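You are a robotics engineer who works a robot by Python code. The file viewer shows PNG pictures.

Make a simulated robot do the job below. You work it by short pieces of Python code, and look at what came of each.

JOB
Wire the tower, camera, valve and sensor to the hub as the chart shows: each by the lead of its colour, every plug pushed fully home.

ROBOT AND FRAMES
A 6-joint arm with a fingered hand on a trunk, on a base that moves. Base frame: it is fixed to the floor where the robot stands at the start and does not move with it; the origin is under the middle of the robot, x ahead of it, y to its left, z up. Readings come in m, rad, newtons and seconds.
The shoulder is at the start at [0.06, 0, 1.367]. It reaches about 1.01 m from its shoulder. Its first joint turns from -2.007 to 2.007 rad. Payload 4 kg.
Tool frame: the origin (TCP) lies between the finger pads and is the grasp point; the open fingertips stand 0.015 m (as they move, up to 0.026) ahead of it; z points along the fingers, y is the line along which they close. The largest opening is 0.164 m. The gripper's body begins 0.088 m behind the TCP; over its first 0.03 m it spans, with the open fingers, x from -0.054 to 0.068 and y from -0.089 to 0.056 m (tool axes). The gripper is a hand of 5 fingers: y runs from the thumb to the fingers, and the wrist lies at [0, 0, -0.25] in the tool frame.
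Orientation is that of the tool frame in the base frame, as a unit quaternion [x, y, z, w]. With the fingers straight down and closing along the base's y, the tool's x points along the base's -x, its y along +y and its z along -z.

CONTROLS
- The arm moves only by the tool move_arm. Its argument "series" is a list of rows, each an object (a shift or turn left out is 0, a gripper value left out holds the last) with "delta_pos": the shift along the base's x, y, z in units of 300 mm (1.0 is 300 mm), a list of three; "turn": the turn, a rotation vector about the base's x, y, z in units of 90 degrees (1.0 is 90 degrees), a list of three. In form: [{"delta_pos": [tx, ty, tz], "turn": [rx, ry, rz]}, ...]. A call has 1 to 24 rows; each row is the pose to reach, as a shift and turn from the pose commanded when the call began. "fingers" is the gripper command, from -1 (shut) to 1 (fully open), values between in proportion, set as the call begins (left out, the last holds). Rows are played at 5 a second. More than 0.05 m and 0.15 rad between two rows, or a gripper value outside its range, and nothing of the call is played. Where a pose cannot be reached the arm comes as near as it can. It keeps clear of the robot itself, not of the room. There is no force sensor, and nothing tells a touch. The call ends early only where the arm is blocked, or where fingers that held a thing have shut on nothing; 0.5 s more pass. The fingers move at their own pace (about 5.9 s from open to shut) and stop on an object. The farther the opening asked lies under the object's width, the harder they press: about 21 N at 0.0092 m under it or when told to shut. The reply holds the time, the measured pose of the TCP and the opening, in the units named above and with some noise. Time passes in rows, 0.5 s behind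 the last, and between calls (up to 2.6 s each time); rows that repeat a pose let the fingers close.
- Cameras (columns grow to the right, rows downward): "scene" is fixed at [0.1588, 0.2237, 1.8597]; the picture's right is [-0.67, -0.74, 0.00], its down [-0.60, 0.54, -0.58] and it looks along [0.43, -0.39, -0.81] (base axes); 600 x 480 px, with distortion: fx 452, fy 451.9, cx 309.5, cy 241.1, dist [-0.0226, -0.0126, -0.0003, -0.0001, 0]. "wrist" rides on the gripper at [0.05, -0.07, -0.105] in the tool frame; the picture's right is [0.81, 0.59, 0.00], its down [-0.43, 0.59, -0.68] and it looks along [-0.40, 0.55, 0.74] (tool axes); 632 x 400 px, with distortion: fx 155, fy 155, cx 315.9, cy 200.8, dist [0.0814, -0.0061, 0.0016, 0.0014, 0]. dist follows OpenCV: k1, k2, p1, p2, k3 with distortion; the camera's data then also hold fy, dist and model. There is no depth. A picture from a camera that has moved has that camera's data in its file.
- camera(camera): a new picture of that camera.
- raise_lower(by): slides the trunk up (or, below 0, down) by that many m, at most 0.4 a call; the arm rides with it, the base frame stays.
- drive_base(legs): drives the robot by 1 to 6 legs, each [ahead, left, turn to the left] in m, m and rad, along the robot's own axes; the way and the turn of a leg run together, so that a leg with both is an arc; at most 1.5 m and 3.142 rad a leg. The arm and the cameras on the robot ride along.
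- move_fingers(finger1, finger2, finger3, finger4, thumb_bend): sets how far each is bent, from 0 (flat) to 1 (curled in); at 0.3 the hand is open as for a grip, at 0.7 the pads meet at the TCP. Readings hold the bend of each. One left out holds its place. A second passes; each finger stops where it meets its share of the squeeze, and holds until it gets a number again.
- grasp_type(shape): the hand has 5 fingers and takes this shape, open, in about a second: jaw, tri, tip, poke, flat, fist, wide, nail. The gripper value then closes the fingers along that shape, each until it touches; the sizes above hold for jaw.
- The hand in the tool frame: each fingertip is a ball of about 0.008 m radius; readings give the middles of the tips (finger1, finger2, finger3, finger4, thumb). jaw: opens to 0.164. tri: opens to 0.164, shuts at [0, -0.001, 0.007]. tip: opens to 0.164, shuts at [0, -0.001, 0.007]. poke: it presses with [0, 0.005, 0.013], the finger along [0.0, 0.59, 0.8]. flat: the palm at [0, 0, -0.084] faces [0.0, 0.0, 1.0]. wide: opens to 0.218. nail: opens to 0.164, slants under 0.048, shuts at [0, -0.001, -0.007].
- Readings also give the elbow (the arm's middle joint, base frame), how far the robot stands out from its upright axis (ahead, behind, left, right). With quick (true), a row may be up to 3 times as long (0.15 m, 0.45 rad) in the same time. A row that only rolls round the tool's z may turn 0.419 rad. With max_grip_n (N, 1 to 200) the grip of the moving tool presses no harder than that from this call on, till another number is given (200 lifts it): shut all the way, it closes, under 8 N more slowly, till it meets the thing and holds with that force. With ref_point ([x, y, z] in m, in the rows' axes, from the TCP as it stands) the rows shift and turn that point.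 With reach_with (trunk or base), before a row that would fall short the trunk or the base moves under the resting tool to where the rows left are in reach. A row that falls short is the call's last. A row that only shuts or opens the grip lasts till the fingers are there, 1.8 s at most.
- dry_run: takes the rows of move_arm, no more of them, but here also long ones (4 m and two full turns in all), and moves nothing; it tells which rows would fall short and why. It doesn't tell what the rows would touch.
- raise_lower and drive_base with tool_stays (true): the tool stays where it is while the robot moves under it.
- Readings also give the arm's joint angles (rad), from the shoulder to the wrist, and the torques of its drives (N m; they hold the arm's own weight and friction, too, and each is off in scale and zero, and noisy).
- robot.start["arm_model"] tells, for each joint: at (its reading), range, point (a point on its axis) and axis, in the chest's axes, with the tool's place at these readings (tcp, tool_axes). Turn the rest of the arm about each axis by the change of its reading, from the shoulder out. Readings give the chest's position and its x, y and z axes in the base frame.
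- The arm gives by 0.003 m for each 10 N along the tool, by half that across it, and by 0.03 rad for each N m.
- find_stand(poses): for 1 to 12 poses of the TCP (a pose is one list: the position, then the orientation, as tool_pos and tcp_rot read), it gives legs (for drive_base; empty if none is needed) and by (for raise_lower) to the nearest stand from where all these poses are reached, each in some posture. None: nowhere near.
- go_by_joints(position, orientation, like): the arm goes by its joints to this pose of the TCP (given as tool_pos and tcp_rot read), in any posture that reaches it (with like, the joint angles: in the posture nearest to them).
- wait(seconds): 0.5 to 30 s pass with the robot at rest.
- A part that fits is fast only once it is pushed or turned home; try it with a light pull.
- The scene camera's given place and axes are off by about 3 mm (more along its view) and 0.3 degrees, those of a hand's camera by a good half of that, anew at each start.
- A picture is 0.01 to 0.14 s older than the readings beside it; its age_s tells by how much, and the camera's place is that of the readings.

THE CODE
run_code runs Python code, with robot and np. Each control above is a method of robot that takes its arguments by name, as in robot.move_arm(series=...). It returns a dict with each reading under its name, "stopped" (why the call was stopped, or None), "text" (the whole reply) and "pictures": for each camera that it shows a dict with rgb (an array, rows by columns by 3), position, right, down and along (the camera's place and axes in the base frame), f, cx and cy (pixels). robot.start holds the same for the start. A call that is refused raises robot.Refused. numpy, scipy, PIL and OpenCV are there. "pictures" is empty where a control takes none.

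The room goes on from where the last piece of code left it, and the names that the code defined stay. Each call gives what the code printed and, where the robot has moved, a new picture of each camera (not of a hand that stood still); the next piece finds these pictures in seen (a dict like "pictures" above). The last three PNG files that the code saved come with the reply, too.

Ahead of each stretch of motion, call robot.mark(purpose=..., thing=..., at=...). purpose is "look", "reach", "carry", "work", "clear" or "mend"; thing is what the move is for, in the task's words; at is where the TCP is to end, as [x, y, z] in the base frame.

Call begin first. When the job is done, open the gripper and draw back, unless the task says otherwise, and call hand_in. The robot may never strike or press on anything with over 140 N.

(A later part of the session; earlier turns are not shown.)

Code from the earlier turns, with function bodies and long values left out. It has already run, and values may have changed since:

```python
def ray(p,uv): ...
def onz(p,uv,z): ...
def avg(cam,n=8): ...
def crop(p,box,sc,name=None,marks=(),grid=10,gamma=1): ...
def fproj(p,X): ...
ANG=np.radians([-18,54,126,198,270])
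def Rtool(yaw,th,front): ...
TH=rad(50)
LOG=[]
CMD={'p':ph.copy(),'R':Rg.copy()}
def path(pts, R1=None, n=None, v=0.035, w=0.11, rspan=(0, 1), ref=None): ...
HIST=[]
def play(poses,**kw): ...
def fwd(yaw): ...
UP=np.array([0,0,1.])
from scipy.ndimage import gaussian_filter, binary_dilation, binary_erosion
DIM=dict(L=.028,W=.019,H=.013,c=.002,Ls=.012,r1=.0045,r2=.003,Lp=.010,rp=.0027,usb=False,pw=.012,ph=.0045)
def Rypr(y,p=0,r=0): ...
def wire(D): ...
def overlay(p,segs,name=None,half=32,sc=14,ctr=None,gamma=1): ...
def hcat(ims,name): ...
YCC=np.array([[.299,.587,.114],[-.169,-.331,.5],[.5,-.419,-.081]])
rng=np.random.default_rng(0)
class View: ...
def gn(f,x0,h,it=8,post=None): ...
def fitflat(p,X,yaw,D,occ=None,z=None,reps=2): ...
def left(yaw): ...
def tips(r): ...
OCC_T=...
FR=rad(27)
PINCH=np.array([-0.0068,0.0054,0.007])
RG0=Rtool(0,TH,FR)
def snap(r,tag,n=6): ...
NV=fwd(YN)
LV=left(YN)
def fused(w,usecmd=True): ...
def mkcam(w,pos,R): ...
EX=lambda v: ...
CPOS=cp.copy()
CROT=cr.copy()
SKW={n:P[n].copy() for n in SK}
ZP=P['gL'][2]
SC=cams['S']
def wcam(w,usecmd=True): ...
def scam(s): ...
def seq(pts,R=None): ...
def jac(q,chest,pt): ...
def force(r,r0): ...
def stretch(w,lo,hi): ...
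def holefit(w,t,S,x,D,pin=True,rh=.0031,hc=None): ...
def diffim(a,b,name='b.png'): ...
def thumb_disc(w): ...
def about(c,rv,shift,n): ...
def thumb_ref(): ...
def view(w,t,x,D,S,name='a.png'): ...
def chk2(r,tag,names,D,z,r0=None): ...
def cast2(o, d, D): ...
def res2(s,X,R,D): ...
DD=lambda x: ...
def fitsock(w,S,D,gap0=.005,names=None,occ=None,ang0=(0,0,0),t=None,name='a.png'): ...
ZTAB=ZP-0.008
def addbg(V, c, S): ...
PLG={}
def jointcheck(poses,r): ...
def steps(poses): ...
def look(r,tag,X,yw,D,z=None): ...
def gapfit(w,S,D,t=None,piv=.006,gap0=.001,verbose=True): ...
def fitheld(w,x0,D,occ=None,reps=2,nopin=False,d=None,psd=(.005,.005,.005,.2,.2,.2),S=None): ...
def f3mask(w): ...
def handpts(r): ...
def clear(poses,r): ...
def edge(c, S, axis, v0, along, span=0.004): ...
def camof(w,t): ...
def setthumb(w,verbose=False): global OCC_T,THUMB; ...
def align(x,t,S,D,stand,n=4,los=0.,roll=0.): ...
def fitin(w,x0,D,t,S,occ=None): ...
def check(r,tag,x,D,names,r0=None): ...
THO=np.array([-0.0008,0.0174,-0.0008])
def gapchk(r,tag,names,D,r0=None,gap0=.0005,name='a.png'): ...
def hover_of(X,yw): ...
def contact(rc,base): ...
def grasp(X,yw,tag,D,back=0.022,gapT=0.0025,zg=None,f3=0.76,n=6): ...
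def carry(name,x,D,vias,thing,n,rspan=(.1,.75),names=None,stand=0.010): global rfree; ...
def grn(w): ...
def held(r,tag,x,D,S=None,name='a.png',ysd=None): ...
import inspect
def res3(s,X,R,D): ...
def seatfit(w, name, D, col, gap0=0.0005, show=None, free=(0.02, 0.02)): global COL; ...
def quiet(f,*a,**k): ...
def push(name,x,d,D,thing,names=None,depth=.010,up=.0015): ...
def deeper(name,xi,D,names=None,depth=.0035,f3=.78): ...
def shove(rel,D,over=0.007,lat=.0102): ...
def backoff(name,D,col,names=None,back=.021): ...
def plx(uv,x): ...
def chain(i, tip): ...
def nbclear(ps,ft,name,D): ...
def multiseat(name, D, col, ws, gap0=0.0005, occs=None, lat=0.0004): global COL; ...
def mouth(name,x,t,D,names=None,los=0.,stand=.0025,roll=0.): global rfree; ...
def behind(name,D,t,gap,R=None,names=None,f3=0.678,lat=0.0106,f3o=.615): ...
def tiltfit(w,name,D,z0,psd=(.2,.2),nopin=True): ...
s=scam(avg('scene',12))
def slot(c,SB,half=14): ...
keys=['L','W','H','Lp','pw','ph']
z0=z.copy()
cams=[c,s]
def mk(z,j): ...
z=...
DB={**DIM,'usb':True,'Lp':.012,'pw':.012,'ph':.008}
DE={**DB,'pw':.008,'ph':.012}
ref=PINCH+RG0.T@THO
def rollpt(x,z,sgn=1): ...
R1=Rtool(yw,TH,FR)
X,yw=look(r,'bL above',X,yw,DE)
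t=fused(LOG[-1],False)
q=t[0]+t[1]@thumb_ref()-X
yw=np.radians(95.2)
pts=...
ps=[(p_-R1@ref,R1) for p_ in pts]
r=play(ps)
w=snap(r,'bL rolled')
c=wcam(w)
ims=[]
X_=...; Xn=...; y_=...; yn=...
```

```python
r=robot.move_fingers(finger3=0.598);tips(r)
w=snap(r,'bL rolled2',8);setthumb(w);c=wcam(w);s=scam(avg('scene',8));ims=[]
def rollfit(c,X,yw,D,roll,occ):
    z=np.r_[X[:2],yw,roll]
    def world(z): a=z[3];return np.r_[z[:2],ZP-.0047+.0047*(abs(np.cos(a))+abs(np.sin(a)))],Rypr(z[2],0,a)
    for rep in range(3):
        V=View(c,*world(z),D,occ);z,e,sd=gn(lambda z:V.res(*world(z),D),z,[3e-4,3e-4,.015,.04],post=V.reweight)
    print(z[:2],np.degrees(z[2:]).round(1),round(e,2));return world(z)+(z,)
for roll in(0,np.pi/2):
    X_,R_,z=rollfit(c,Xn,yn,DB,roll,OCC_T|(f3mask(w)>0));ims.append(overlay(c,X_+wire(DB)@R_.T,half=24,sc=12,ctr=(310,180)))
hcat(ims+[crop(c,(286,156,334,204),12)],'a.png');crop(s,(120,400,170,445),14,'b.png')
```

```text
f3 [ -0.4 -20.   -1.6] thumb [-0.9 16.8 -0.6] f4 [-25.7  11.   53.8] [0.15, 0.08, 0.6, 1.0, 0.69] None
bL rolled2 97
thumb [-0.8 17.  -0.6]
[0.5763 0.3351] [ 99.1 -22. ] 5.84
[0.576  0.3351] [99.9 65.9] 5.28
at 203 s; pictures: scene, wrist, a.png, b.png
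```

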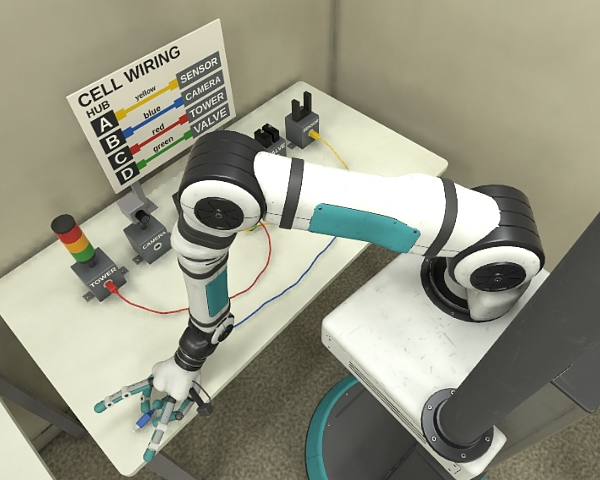

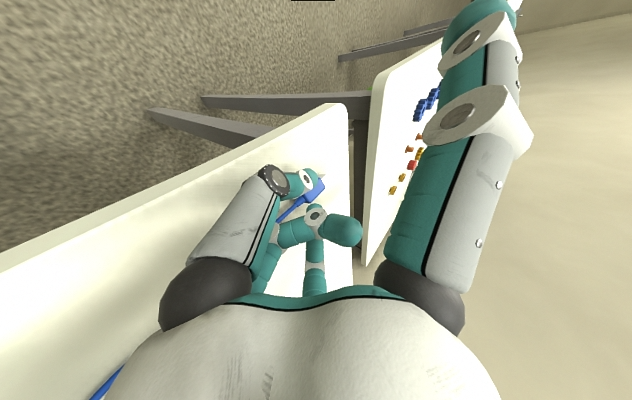

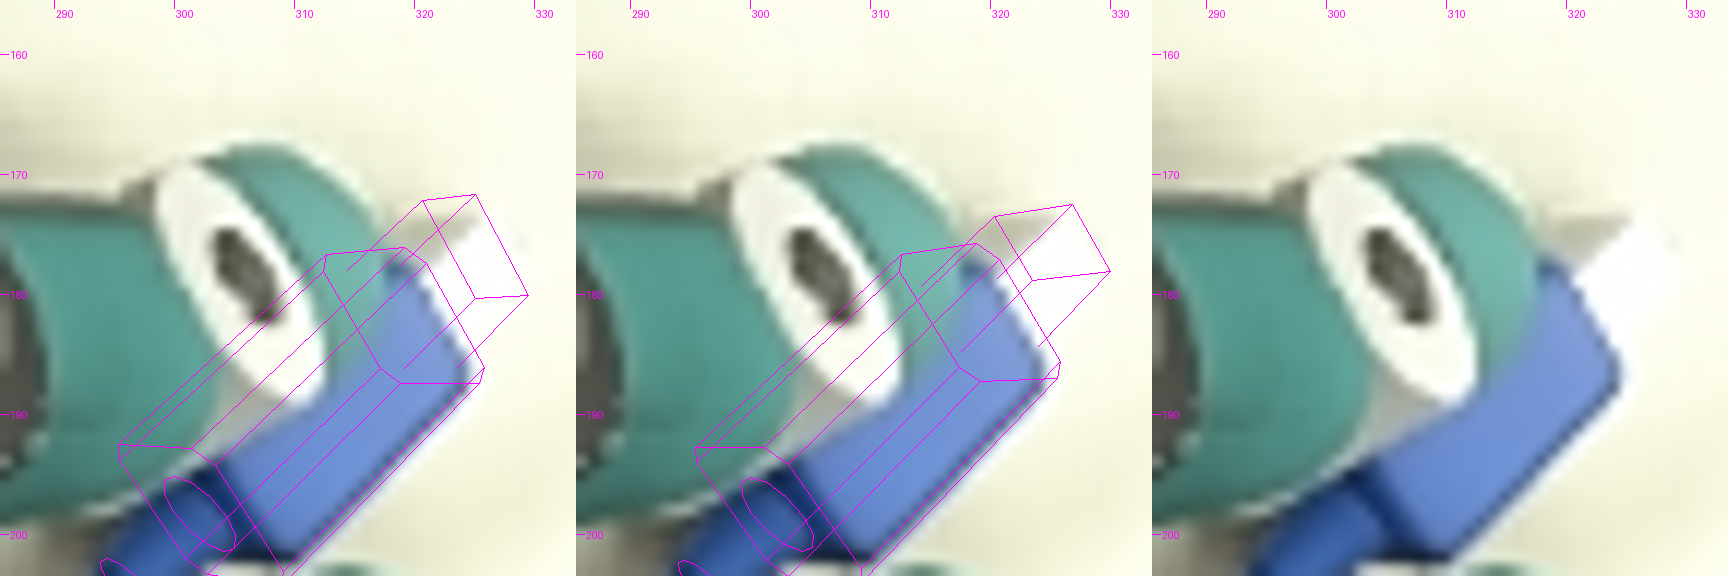

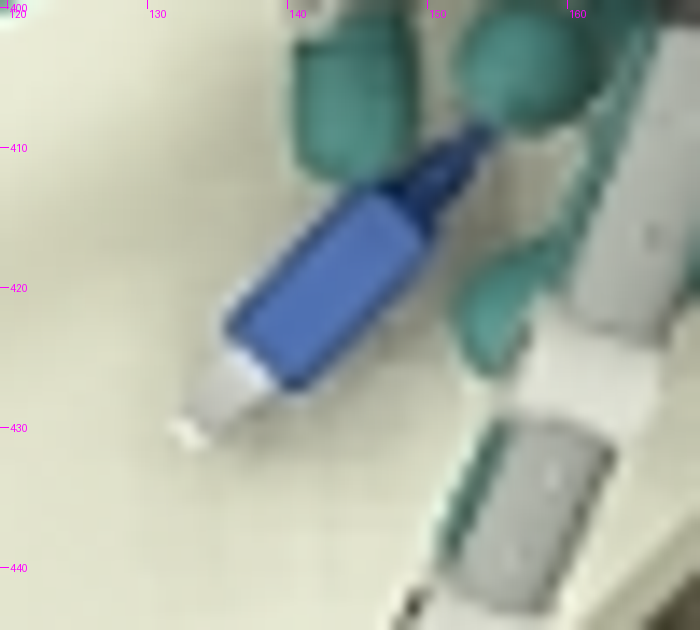

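```python
w6=LOG[96];setthumb(w6);c6=wcam(w6);ims=[]
for roll in(0.2,-.2):
    X_,R_,z=rollfit(c6,Xn,yn,DB,roll,OCC_T|(f3mask(w6)>0));ims.append(overlay(c6,X_+wire(DB)@R_.T,half=24,sc=12,ctr=(310,180)))
hcat(ims+[crop(c6,(286,156,334,204),12)],'b.png')
w=snap(r,'bL rolled3',8);setthumb(w);c=wcam(w);s=scam(avg('scene',8))
X_,R_,z=rollfit(c,np.array([.576,.3351,ZP]),np.radians(100),DB,np.radians(66),OCC_T|(f3mask(w)>0))
hcat([overlay(c,X_+wire(DB)@R_.T,half=24,sc=12,ctr=(310,180)),crop(c,(286,156,334,204),12),crop(s,(120,400,170,445),12)],'a.png')
t=fused(w);print('f3 in plug frame',(R_.T@(t[0]+t[1]@r['fingertips'][2]-X_)*1000).round(1))
crop(s,(100,200,380,480),4,'c.png')
```

```text
thumb [-0.8 17.  -0.6]
[0.5674 0.333 ] [101.9  19.6] 5.94
[0.5674 0.333 ] [101.7  19.8] 5.95
bL rolled3 98
thumb [-0.8 17.  -0.6]
[0.5761 0.3351] [99.5 66.2] 5.34
f3 in plug frame [-32.9  15.1  10. ]
at 203 s; pictures: b.png, a.png, c.png
```

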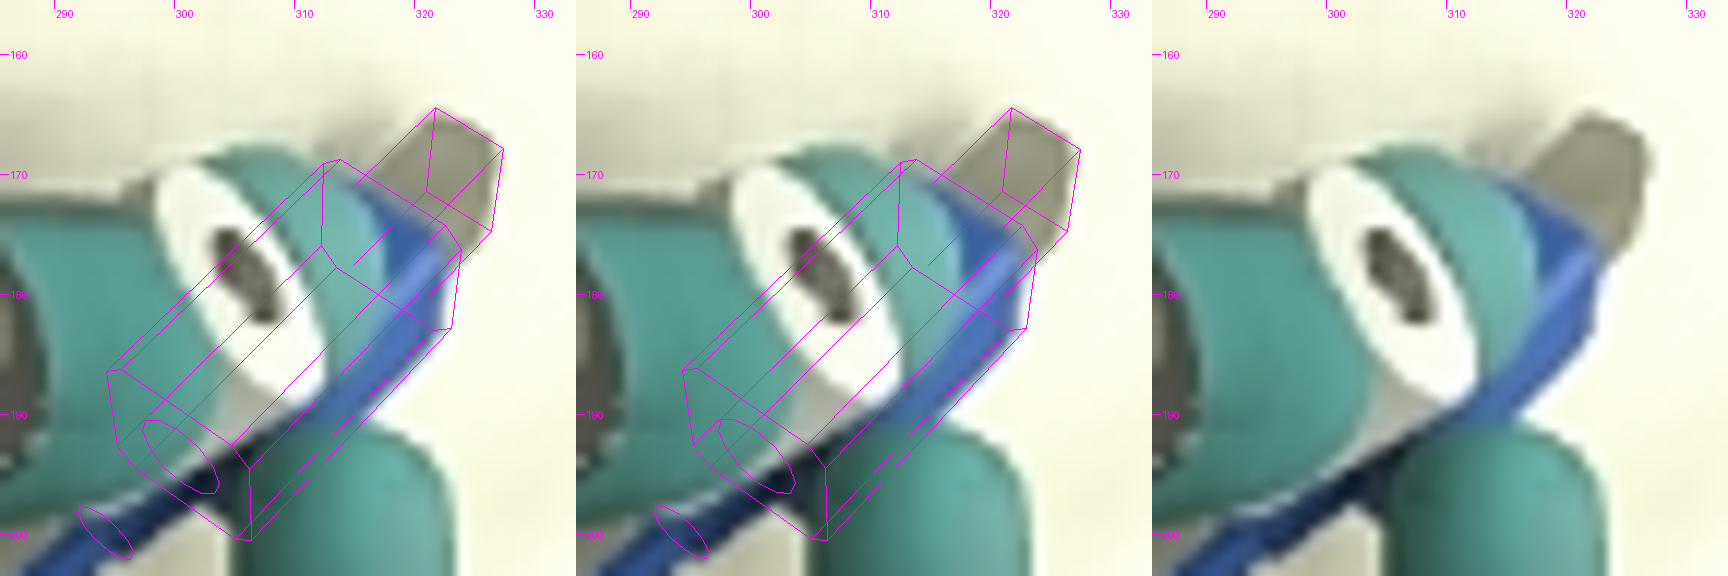

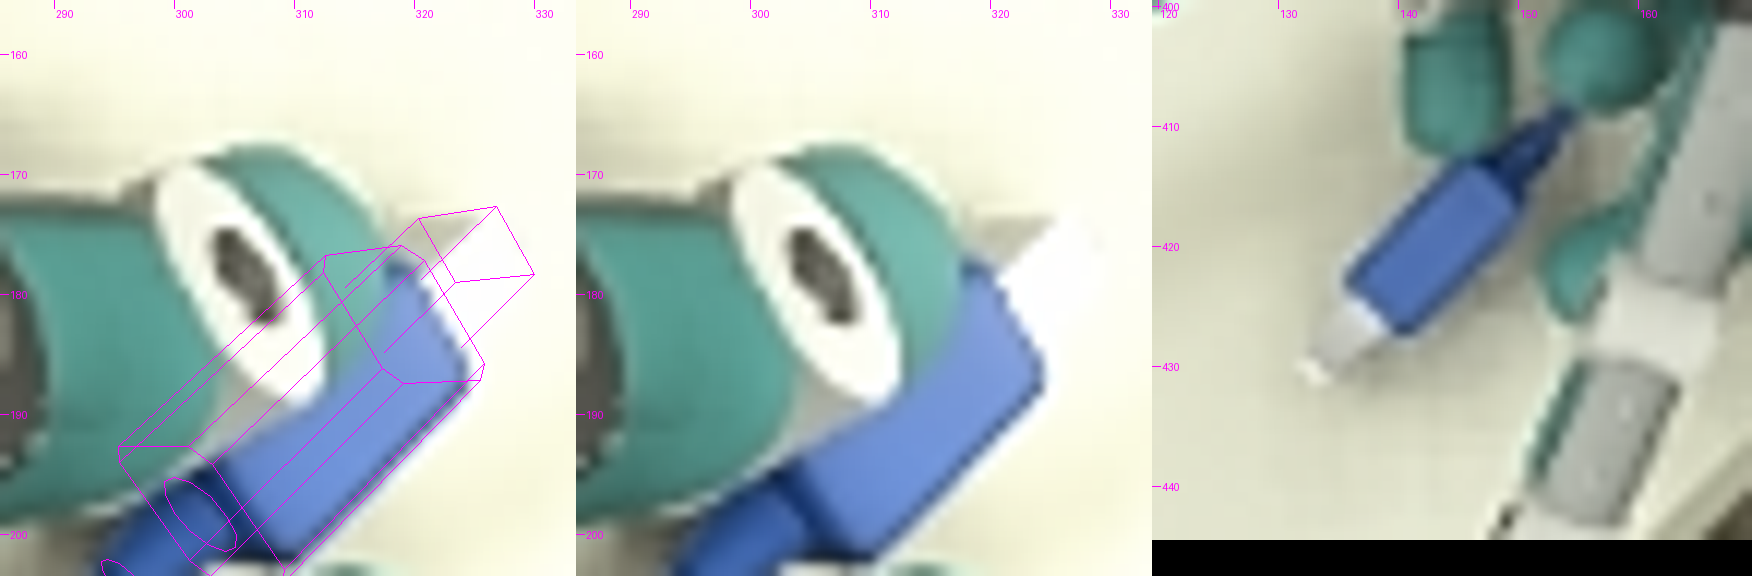

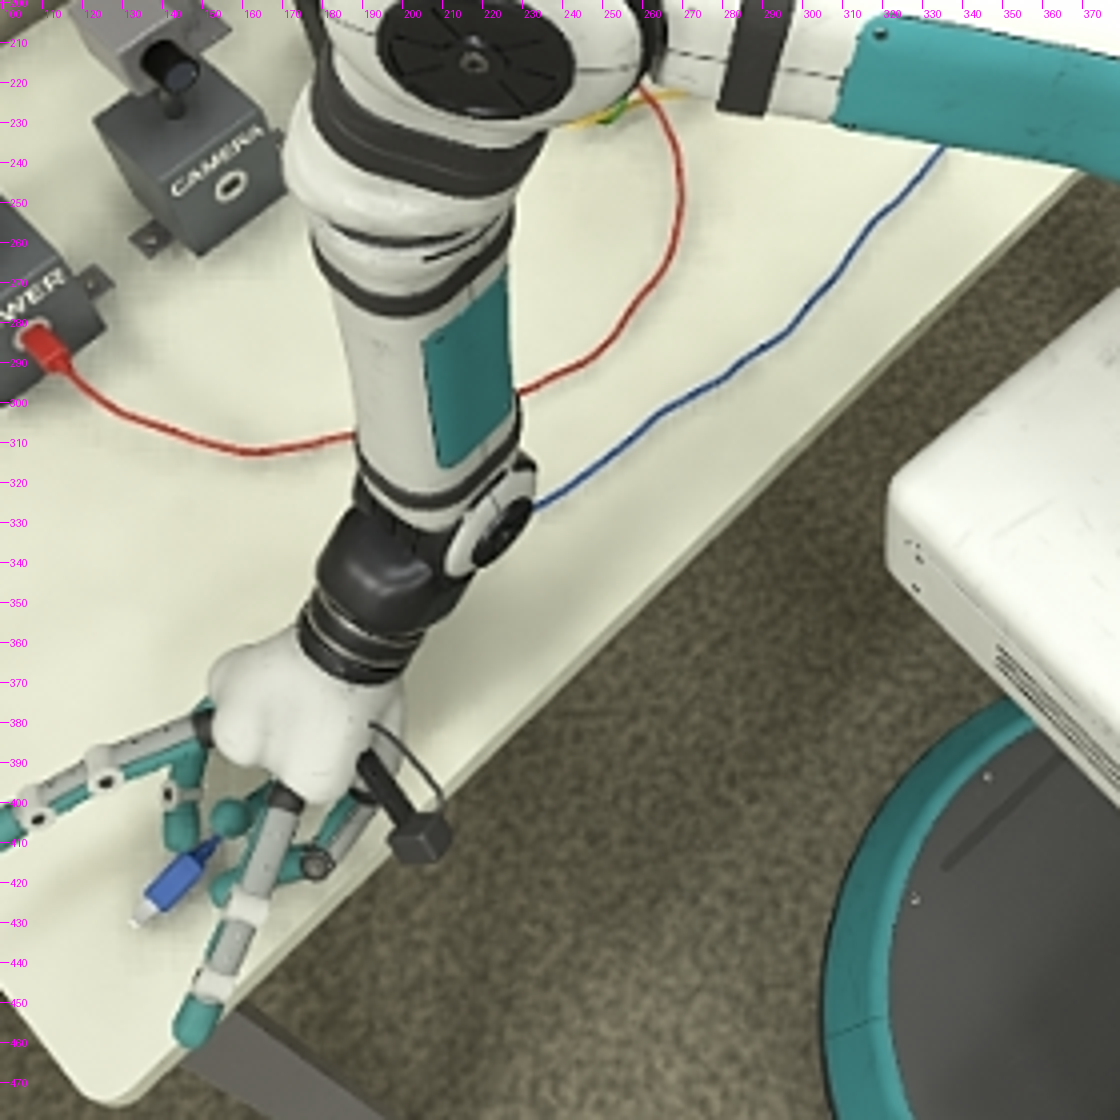

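```python
def Rrolled(yw,deg): return EX(fwd(yw)*np.radians(deg))@Rtool(yw,TH,FR)
yw=np.radians(98);th=CMD['p']+CMD['R']@ref
ps=path([th+.009*UP,th+.012*UP-.006*left(yw)-.008*fwd(yw)],Rrolled(yw,17),n=5,rspan=(.3,1),ref=ref);steps(ps);jointcheck(ps,r)
print([round(((p_+R_@r['fingertips'][2])[2]-ZTAB)*1000,1) for p_,R_ in ps])
robot.mark(purpose='mend',thing='left plug of the blue lead, which rolled back',at=ps[-1][0].tolist())
r=play(ps);r=robot.move_fingers(finger3=0.614);tips(r)
w=snap(r,'bL again',8);setthumb(w);c=wcam(w);s=scam(avg('scene',8))
X_,R_,z=rollfit(c,np.array([.581,.3355,ZP]),np.radians(98.5),DE,0,OCC_T|(f3mask(w)>0))
hcat([overlay(c,X_+wire(DE)@R_.T,half=24,sc=12),overlay(s,X_+wire(DE)@R_.T,half=24,sc=12)],'a.png')
```

```text
5 rows; max step 0.005 0.10656097549540193
q min [-0.77  1.2   1.64 -1.47 -0.86  1.24  0.  ] max [-0.68  1.25  1.8  -0.99 -0.79  1.79  0.  ] step [0.03 0.02 0.06 0.18 0.03 0.2  0.  ]
[np.float64(31.0), np.float64(34.0), np.float64(32.5), np.float64(30.3), np.float64(28.3)]
t 203.9 stopped None err mm [-0.3  0.1 -1. ] rot err [-0.0056  0.0022 -0.0015] tq [-0.46, -24.11, -0.07, -3.77, 0.28, -0.89, 0.06]
f3 [  0.3 -18.    0.6] thumb [-0.9 16.8 -0.6] f4 [-25.7  11.   53.8] [0.15, 0.08, 0.61, 1.0, 0.69] None
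bL again 99
thumb [-0.8 17.  -0.6]
[0.5781 0.334 ] [98.   0.3] 4.61
at 205 s; pictures: scene, wrist, a.png
```

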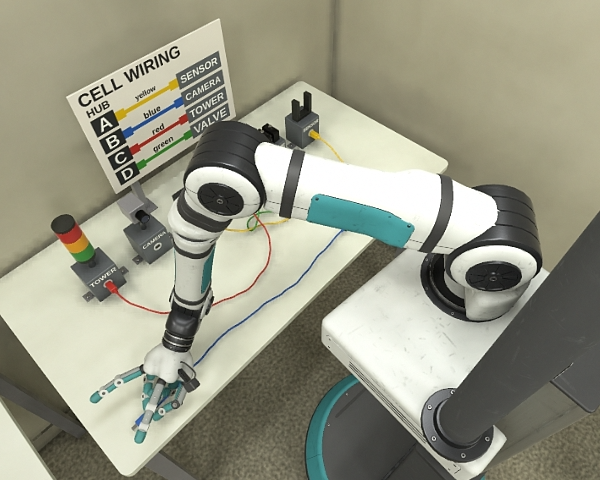

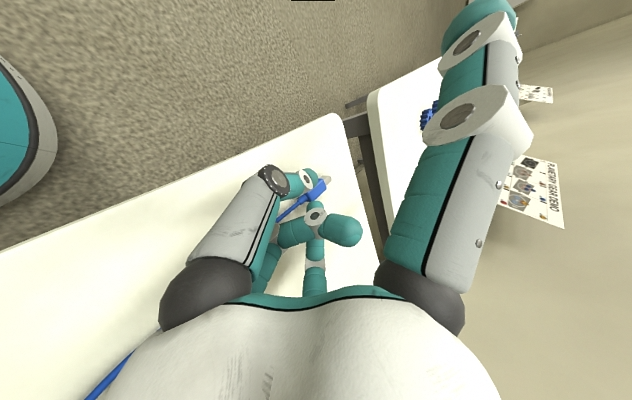

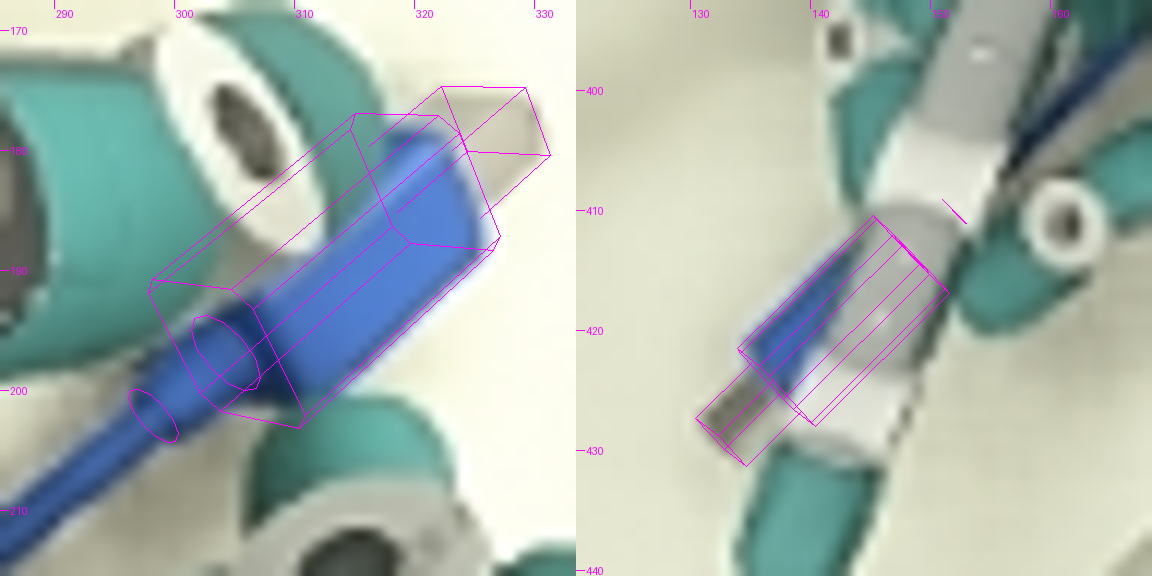

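```python
X=np.r_[z[:2],ZP];yw=z[2];ref=thumb_ref()
def rollpose(x,z,deg,back=.021):
    P=X-back*fwd(yw)+(.0079+x/1000)*left(yw);P[2]=ZTAB+z/1000;R_=Rrolled(yw,deg);return P-R_@ref,R_
ARC=[(-7,23.6,17),(-6.8,22.8,17),(-3.4,23.9,17),(.9,24.7,17),(5.2,24.6,17),(9.5,23.6,17),(13.5,21.7,17),(17.1,19.1,16.5),(20.3,16,12),(22.7,12.7,6),(24.3,9.2,0)]
p1=rollpose(-7,28,17);P1=p1[0]+p1[1]@ref
ps=path([P1+.008*UP+.004*left(yw)-.004*fwd(yw),P1],p1[1],n=5,ref=ref)+[rollpose(*a) for a in ARC];steps(ps)
robot.mark(purpose='work',thing='roll the blue plug a quarter turn into the pinch',at=ps[-1][0].tolist())
r=play(ps[:12]);tips(r)
w=snap(r,'bL arc',6);setthumb(w);c=wcam(w,False)
X_,R_,z=rollfit(c,X+.011*left(yw),yw,DB,np.radians(30),OCC_T|(f3mask(w)>0))
hcat([overlay(c,X_+wire(DB)@R_.T,half=24,sc=12,ctr=(310,180)),crop(c,(286,156,334,204),12)],'a.png')
```

```text
16 rows; max step 0.009 0.10471975511965977
t 207.6 stopped None err mm [-1.2  0.7  0. ] rot err [-0.0034  0.0007 -0.0009] tq [0.06, -25.04, 0.11, -3.95, 0.37, -1.05, 0.02]
f3 [  1.  -18.9  -0.1] thumb [-0.9 16.8 -0.6] f4 [-25.7  11.   53.8] [0.15, 0.08, 0.61, 1.0, 0.69] None
bL arc 100
thumb [-0.9 17.5 -0.9]
[0.5728 0.3337] [99.6  1.3] 5.66
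at 208 s; pictures: scene, wrist, a.png
```

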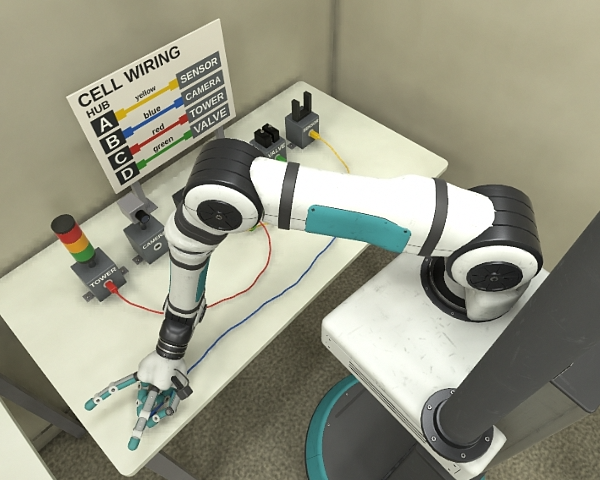

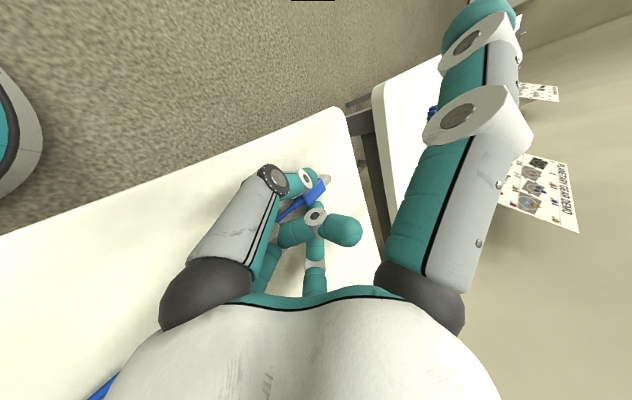

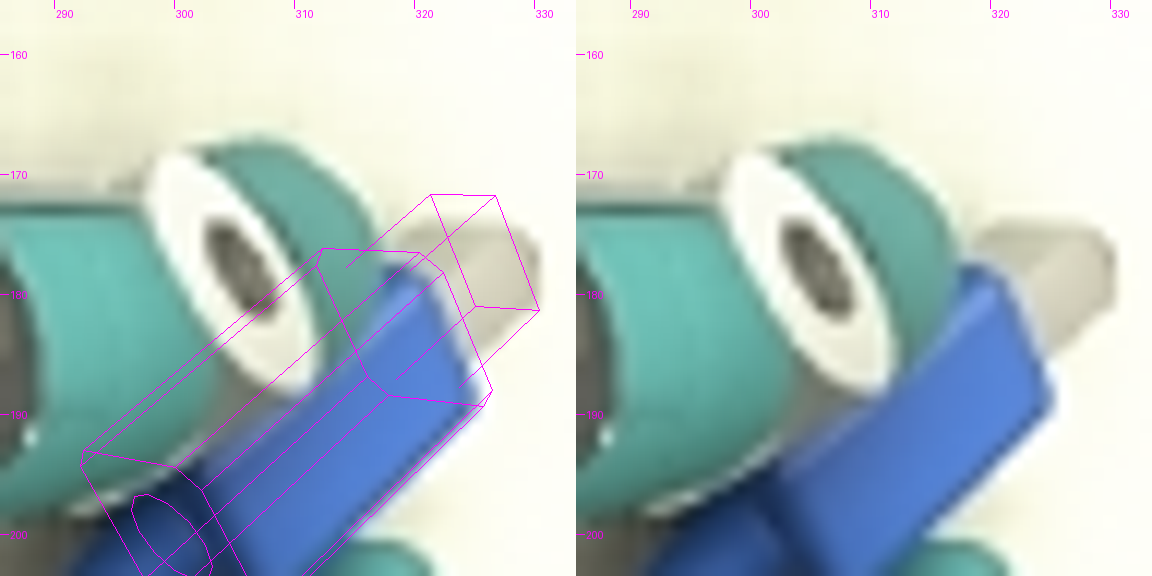

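```python
X_,R_,z=rollfit(c,np.r_[z[:2],ZP],z[2],DE,0,OCC_T|(f3mask(w)>0));X=np.r_[z[:2],ZP];yw=(z[2]+yw)/2
print('table edge',onz(SC,(175,434),ZTAB),onz(SC,(400,213),ZTAB))
ps=[rollpose(*a) for a in((7,26,17),(1,28.5,17),(-5,27,17),(-5,24,17),(-5,22,17))];steps(ps)
robot.mark(purpose='mend',thing='roll the blue plug a quarter turn into the pinch',at=rollpose(22,11,5)[0].tolist())
rfree=r;r=play(ps)
def watch(tag,th,dy=None):
    global w,c
    tips(r);force(r,rfree);w=snap(r,tag,6);setthumb(w);c=wcam(w,False);t=fused(w,False)
    a=np.radians(th);dy=.0079*(1-np.cos(a)+np.sin(a)) if dy is None else dy
    X_,R_,z=rollfit(c,X+dy*left(yw),yw,DE,-a,OCC_T|(f3mask(w)>0))
    for nm,P in(('thumb',thumb_ref()),('f3',np.array(r['fingertips'][2]))):
        Pw=t[0]+t[1]@P;q=Pw-X;print(nm,'rel pivot',np.round([(q@left(yw)-.0079)*1000,(Pw[2]-ZTAB)*1000],1),'in plug frame',(R_.T@(Pw-X_)*1000).round(1))
    s=scam(avg('scene',6));u=fproj(s,X_).round()
    hcat([overlay(c,X_+wire(DE)@R_.T,half=28,sc=10,ctr=(306,176)),crop(c,(278,148,334,204),10),crop(s,(u[0]-16,u[1]-24,u[0]+24,u[1]+16),12)],'a.png');return X_,R_,z
X_,R_,z=watch('bL press',0)
```

```text
[0.5729 0.3337] [98.7  0.7] 5.19
table edge [0.5123 0.2846 0.8608] [ 0.5938 -0.5143  0.8608]
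5 rows; max step 0.007 0.006028088970586489
t 209.1 stopped None err mm [-0.1  0.   1.3] rot err [-0.0028  0.0054  0.0001] tq [0.23, -21.6, 0.21, -4.01, 0.19, 0.41, -0.02]
f3 [  0.4 -17.5  -0.6] thumb [-1.7 17.4 -0.3] f4 [-25.7  11.   53.8] [0.15, 0.08, 0.61, 1.0, 0.69] None
force by hand N (in,left,up) [ 1.5  1.3 -7.7] res [ 0.2  0.1  2.2  1.2 -0.1  0.8]
bL press 101
thumb [-1.1 17.2 -0.5]
code95:8: RuntimeWarning: invalid value encountered in divide
  v=s.img[ce];s.cv=(v*v[:,:1]).sum(0)/(v[:,0]**2).sum();s.ym=v[:,0].mean()
code95:8: RuntimeWarning: Mean of empty slice.
  v=s.img[ce];s.cv=(v*v[:,:1]).sum(0)/(v[:,0]**2).sum();s.ym=v[:,0].mean()
numpy/_core/_methods.py:144: RuntimeWarning: invalid value encountered in scalar divide
  ret = ret.dtype.type(ret / rcount)
Traceback (most recent call last):
  File "code149", line 15, in <module>
    X_,R_,z=watch('bL press',0)
            ~~~~~^^^^^^^^^^^^^^
  File "code149", line 10, in watch
    X_,R_,z=rollfit(c,X+dy*left(yw),yw,DE,-a,OCC_T|(f3mask(w)>0))
            ~~~~~~~^^^^^^^^^^^^^^^^^^^^^^^^^^^^^^^^^^^^^^^^^^^^^^
  File "code145", line 7, in rollfit
    V=View(c,*world(z),D,occ);z,e,sd=gn(lambda z:V.res(*world(z),D),z,[3e-4,3e-4,.015,.04],post=V.reweight)
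                                     ~~^^^^^^^^^^^^^^^^^^^^^^^^^^^^^^^^^^^^^^^^^^^^^^^^^^^^^^^^^^^^^^^^^^^^
  File "code15", line 92, in gn
    r0=f(x);sd=np.sqrt(np.diag(np.linalg.pinv(Hs))*np.mean(r0**2))*h
                               ~~~~~~~~~~~~~~^^^^
numpy.linalg.LinAlgError: SVD did not converge
at 209 s; pictures: scene, wrist
```

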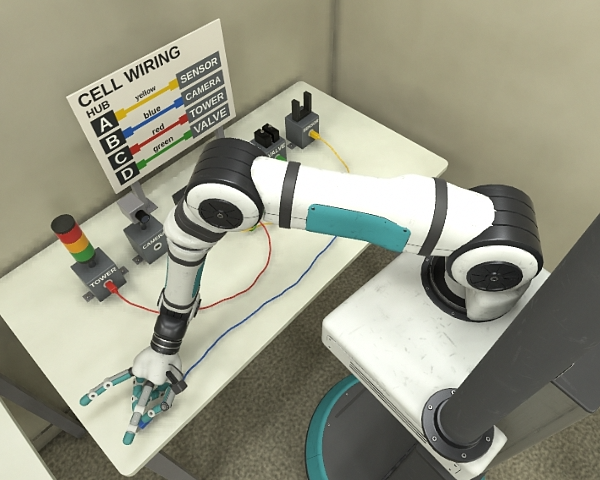

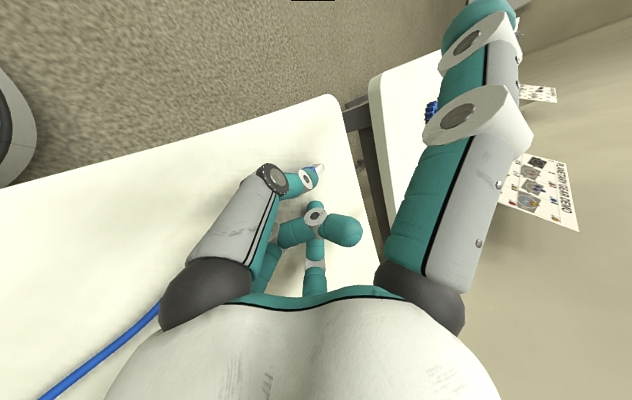

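```python
im0=crop(LOG[-1],(278,148,334,204),10)
def watch(tag,th,dy=None):
    global w,c
    tips(r);force(r,rfree);w=snap(r,tag,6);setthumb(w);c=wcam(w,False);t=fused(w,False)
    a=np.radians(th);dy=.0079*(1-np.cos(a)+np.sin(a)) if dy is None else dy
    try: X_,R_,z=rollfit(c,X+dy*left(yw),yw,DE,-a,binary_erosion(OCC_T)|(f3mask(w)>0))
    except Exception as ex: print('no fit');X_,R_,z=X+dy*left(yw)+.0079*(np.cos(a)+np.sin(a)-1)*UP,Rypr(yw,0,-a),None
    for nm,P in(('thumb',thumb_ref()),('f3',np.array(r['fingertips'][2]))):
        Pw=t[0]+t[1]@P;q=Pw-X;print(nm,'rel pivot',np.round([(q@left(yw)-.0079)*1000,(Pw[2]-ZTAB)*1000],1),'in plug frame',(R_.T@(Pw-X_)*1000).round(1))
    s=scam(avg('scene',6));u=fproj(s,X_).round()
    hcat([overlay(c,X_+wire(DE)@R_.T,half=28,sc=10,ctr=(306,176)),crop(c,(278,148,334,204),10),crop(s,(u[0]-16,u[1]-24,u[0]+24,u[1]+16),12)],'a.png');return X_,R_,z
def rollfit(c,X,yw,D,roll,occ):
    z=np.r_[X[:2],yw,roll];z0=z.copy()
    def world(z): a=z[3];return np.r_[z[:2],ZP-.0079+.0079*(abs(np.cos(a))+abs(np.sin(a)))],Rypr(z[2],0,a)
    for rep in range(3):
        V=View(c,*world(z),D,occ);z,e,sd=gn(lambda z:np.r_[V.res(*world(z),D),(z-z0)*10/[.005,.003,.06,.5]],z,[3e-4,3e-4,.015,.04],post=V.reweight)
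    print(z[:2],np.degrees(z[2:]).round(1),round(e,2));return world(z)+(z,)
r=play([rollpose(*a) for a in((-1,23,17),(3,23.2,17),(6.5,22.5,17))]);X_,R_,z=watch('bL half',36);im0.save('b.png')
```

```text
t 210.3 stopped None err mm [ 0.7  0.2 -1. ] rot err [-0.0036  0.0007 -0.0007] tq [-0.2, -25.42, -0.4, -4.46, 0.44, -0.94, 0.06]
f3 [  0.4 -17.5  -0.6] thumb [-1.7 17.4 -0.3] f4 [-25.7  11.   53.8] [0.15, 0.08, 0.61, 1.0, 0.68] None
force by hand N (in,left,up) [ 0.4  0.9 -0.8] res [ 0.3  0.7  0.7  0.5 -0.2 -0.7]
bL half 102
thumb [-1.5 18.2 -0.8]
[0.576 0.334] [ 98.  -87.8] 5.96
thumb rel pivot [ 7.4 21.4] in plug frame [-21.4 -12.4  18.7]
f3 rel pivot [-26.8  11.1] in plug frame [-19.4  -3.5 -15.9]
at 210 s; pictures: scene, wrist, a.png, b.png
```

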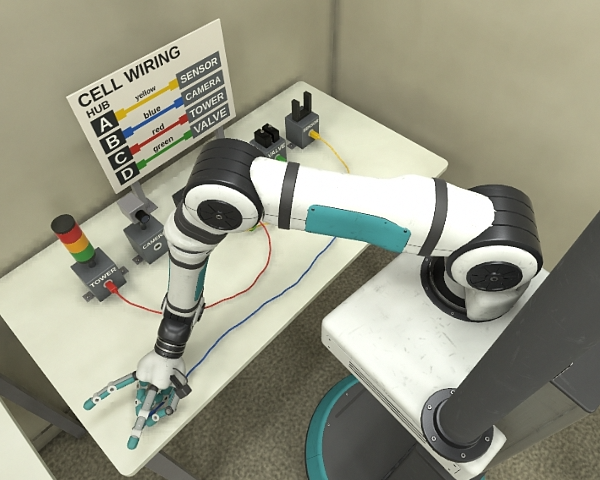

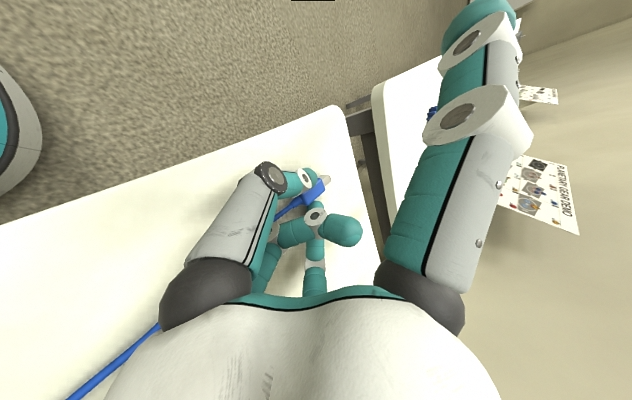

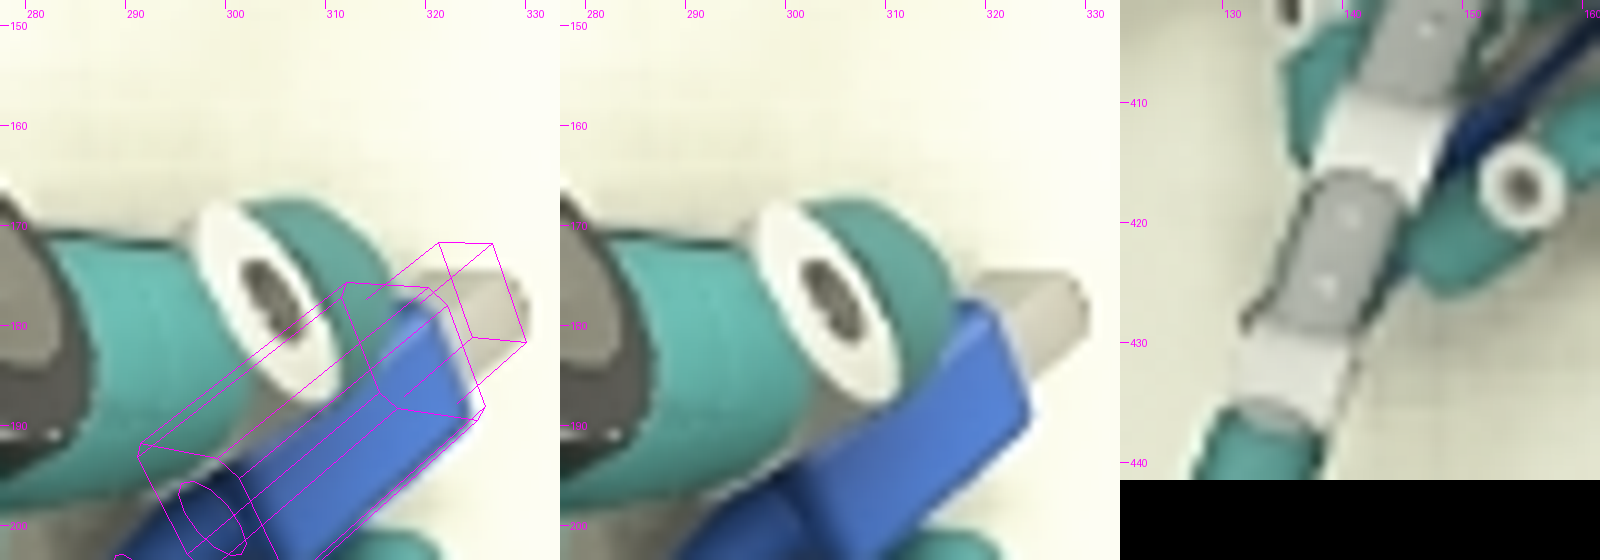

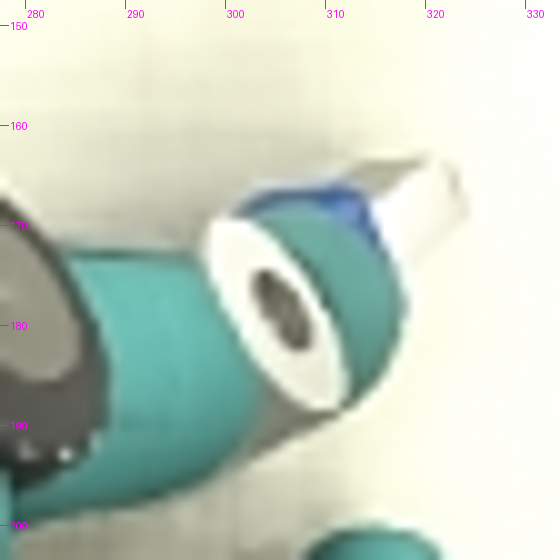

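```python
src3=inspect.getsource(res3).replace("v=s.img[ce];","v=s.img[ce] if ce.sum()>5 else (s.p['rgb']@YCC.T)[binary_erosion(colmask(s.p,COL),iterations=1)];");exec(src3);View.res=res3
Xold=X.copy();ywold=yw
w1=LOG[101];setthumb(w1);c1=wcam(w1,False);t1=fused(w1,False);ims=[]
def ballmask(w):
    m=binary_erosion(OCC_T,iterations=1)|(f3mask(w)>0);return m
for th in(0,15,30):
    X_,R_,z=rollfit(c1,X,yw,DE,-np.radians(th),ballmask(w1));print('  shift',((X_-X)@left(yw)*1000).round(1),'thumb in plug frame',(R_.T@(t1[0]+t1[1]@thumb_ref()-X_)*1000).round(1))
    ims.append(overlay(c1,X_+wire(DE)@R_.T,half=20,sc=12,ctr=(308,172)))
hcat([overlay(c1,X+wire(DE)@Rypr(yw).T,half=20,sc=12,ctr=(308,172))]+ims[1:],'a.png')
setthumb(LOG[102]);X_,R_,z=rollfit(c,np.array([.576,.334,ZP]),yw,DE,0,OCC_T|(f3mask(LOG[102])>0))
```

```text
thumb [-1.1 17.2 -0.5]
[0.5739 0.3316] [99.1 -1.7] 6.11
  shift -0.7 thumb in plug frame [-19.6   4.2  15.2]
[0.5739 0.3315] [98.  -2.5] 6.1
  shift -0.6 thumb in plug frame [-19.5   3.5  15.1]
[0.5739 0.3315] [97.5 -2.7] 6.13
  shift -0.6 thumb in plug frame [-19.5   3.3  15.1]
thumb [-1.5 18.2 -0.8]
[0.5766 0.3341] [97.  -0.9] 5.09
at 210 s; pictures: a.png
```

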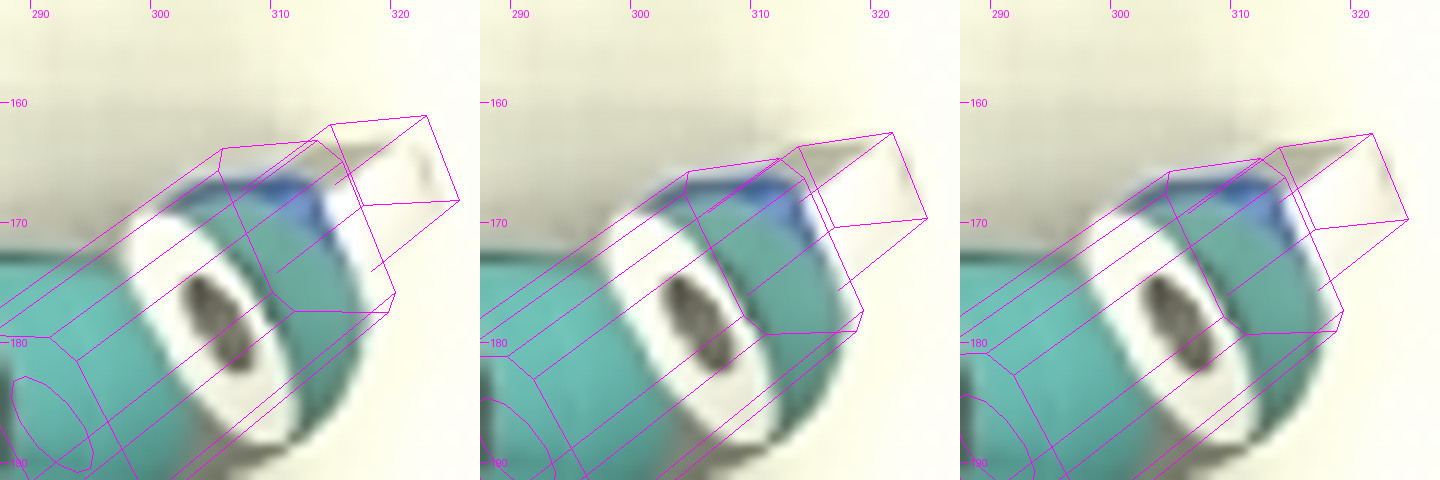

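```python
X=np.r_[z[:2],ZP];yw=z[2];PLG['bL']=(X,yw)
dat=[]
for h in HIST+[w_['r'] for w_ in LOG]+[robot.start]:
    if 'fingertips' in h and 'bend' in h:
        for i in range(5):
            tp=h['fingertips'][i];a=ANG[i];dat.append((i,h['bend'][i],tp[0]*np.cos(a)+tp[1]*np.sin(a),tp[2],-tp[0]*np.sin(a)+tp[1]*np.cos(a)))
dat=np.unique(np.array(dat),axis=0)
for i in range(5):
    for b_ in np.unique(dat[dat[:,0]==i,1]):
        q=dat[(dat[:,0]==i)&(dat[:,1]==b_)];print(i,b_,len(q),(q[:,2:].mean(0)*1000).round(1))
print(np.degrees(ANG),PINCH,RG0)
print([(j['range']) for j in robot.start['arm_model']['joints']] if 'joints' in robot.start['arm_model'] else robot.start['arm_model'])
```

```text
0 0.15 1 [107.9  -3.5   0.3]
0 0.22 1 [99.6  1.5 -0.1]
0 0.3 2 [90.1  6.8 -0.7]
1 0.08 1 [115.2  -9.5   0.2]
1 0.3 1 [90.5  7.2  0.1]
2 0.3 1 [90.9  6.8 -0. ]
2 0.53 1 [38.4 14.8 -0.9]
2 0.55 1 [37.5 10.9 -0.2]
2 0.57 1 [34.6  6.8 -0. ]
2 0.58 3 [32.5  6.6 -0. ]
2 0.59 3 [28.   9.3  3.9]
2 0.6 9 [26.3  8.7  2. ]
2 0.61 14 [24.5  9.1 -0.2]
2 0.62 8 [22.2  9.4  0.8]
2 0.63 1 [19.  11.2  1.5]
2 0.64 11 [18.9  8.  -0.6]
2 0.65 12 [17.6  7.3 -0.1]
2 0.66 3 [15.3  6.7  2.1]
2 0.67 8 [14.2  7.   1.4]
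2 0.68 9 [12.1  6.8  1. ]
2 0.69 3 [10.5  6.1  1.5]
2 0.7 2 [7.9 5.8 1.8]
3 0.3 1 [89.4  7.7  0.2]
3 1.0 1 [-21.3 -47.3  -0.2]
4 0.3 1 [89.7  6.7 -0.2]
4 0.6 1 [27.5  6.9  0. ]
4 0.62 1 [24.5  7.1  0.4]
4 0.66 2 [14.4  6.5 -0.2]
4 0.68 11 [11.3  6.4 -0.4]
4 0.69 30 [10.6  6.9 -0.1]
4 0.7 16 [ 7.9  6.6 -0. ]
4 0.71 3 [ 5.8  5.2 -0. ]
4 0.72 1 [ 4.4  4.1 -0.9]
[-18.  54. 126. 198. 270.] [-0.0068  0.0054  0.007 ] [[ 0.5727  0.2918  0.766 ]
 [ 0.454  -0.891   0.    ]
 [ 0.6826  0.3478 -0.6428]]
{'at': [1.04667, 0.23038, 0.0, 2.05984, -0.00017, 0.85137, -2.61747], 'range': [[-1.95477, 1.95477], [-0.31416, 2.70526], [0.0, 0.0], [0.03491, 2.56563], [-2.86234, 2.86234], [-1.41372, 1.41372], [-3.00197, 3.00197]], 'point': [[0.0595, 0.0006, -0.0996], [0.0594, 0.0006, 0.0004], [0.0715, -0.0203, 0.1034], [0.1186, -0.1018, 0.335], [0.1802, -0.2083, 0.2791], [0.2837, -0.3874, 0.0981], [0.2837, -0.3874, 0.0281]], 'axis': [[0.0004, -0.0004, -1.0], [0.8658, 0.5004, 0.0001], [0.0, 0.0, 0.0], [0.8658, 0.5004, 0.0001], [0.3767, -0.6515, -0.6586], [0.8657, 0.5005, 0.0001], [0.0004, -0.0005, -1.0]], 'slides': [False, False, False, False, False, False, False], 'tcp': [0.2838, -0.3875, -0.1519], 'tool_axes': [[-1.0, 0.0, -0.0004], [0.0, 1.0, -0.0005], [0.0004, -0.0005, -1.0]]}
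at 210 s; pictures: none, as the robot has not moved
```

```python
BJ=np.array([.040,-.095]);LL=np.array([.0476,.0365,.030])
def links(q): a=np.cumsum(q);return BJ+np.cumsum(LL[:,None]*np.c_[-np.sin(a),np.cos(a)],0)   # J1,J2,tip
Pm=np.array([(.0475,-.048),(.0248,-.0194),(.0106,.0069)]);dv=np.diff(np.r_[[BJ],Pm],axis=0);a69=np.arctan2(-dv[:,0],dv[:,1]);print('link angles at .69',np.degrees(a69))
def plf(i,uv,h):
    c=mkcam(LOG[-1],CPOS,CROT);n=np.array([-np.sin(ANG[i]),np.cos(ANG[i]),0]);h=h*np.sign(CPOS@n);d_=ray(c,np.array(uv,float));P=CPOS+d_*(h-CPOS@n)/(d_@n);return np.array([P@[np.cos(ANG[i]),np.sin(ANG[i]),0],P[2]])*1000
for h in(.008,.010,.012):
    print(h,'thumb J2',plf(4,(305.6,178.3),h).round(1),'J1',plf(4,(275.5,178.5),h+.002).round(1),'f4 J2',plf(3,(314.5,215.5),h).round(1),'f1 J2',plf(0,(467,43),h).round(1),'J1',plf(0,(457,116),h+.001).round(1))
for i in(0,1,2,7): print(i,LOG[i]['r']['bend'],(np.array(LOG[i]['r']['fingertips'][4])*1000).round(1))
hcat([crop(LOG[1],(180,90,380,300),4),crop(LOG[95],(180,90,380,300),4)],'a.png');crop(robot.start['pictures']['wrist'],(0,0,632,400),2,'b.png')
```

```text
link angles at .69 [-9.0665 38.4393 28.3657]
0.008 thumb J2 [ 20.4 -10.8] J1 [ 44.3 -40.8] f4 J2 [ -3.7 -35.7] f1 J2 [ 99.6 -26.4] J1 [ 82.  -54.6]
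0.01 thumb J2 [ 22.6 -15.1] J1 [ 45.4 -43.9] f4 J2 [ -4.3 -37.5] f1 J2 [ 98.2 -30.2] J1 [ 81.4 -57.1]
0.012 thumb J2 [ 24.8 -19.4] J1 [ 46.5 -46.9] f4 J2 [ -5.  -39.4] f1 J2 [ 96.7 -34.1] J1 [ 80.8 -59.6]
0 [0.3, 0.3, 0.6, 1.0, 0.6] [  0.  -27.5   6.9]
1 [0.3, 0.3, 0.6, 1.0, 0.6] [  0.  -27.5   6.9]
2 [0.3, 0.3, 0.62, 1.0, 0.62] [  0.4 -24.5   7.1]
7 [0.22, 0.3, 0.53, 1.0, 0.7] [-0.4 -8.1  6. ]
at 210 s; pictures: a.png, b.png
```

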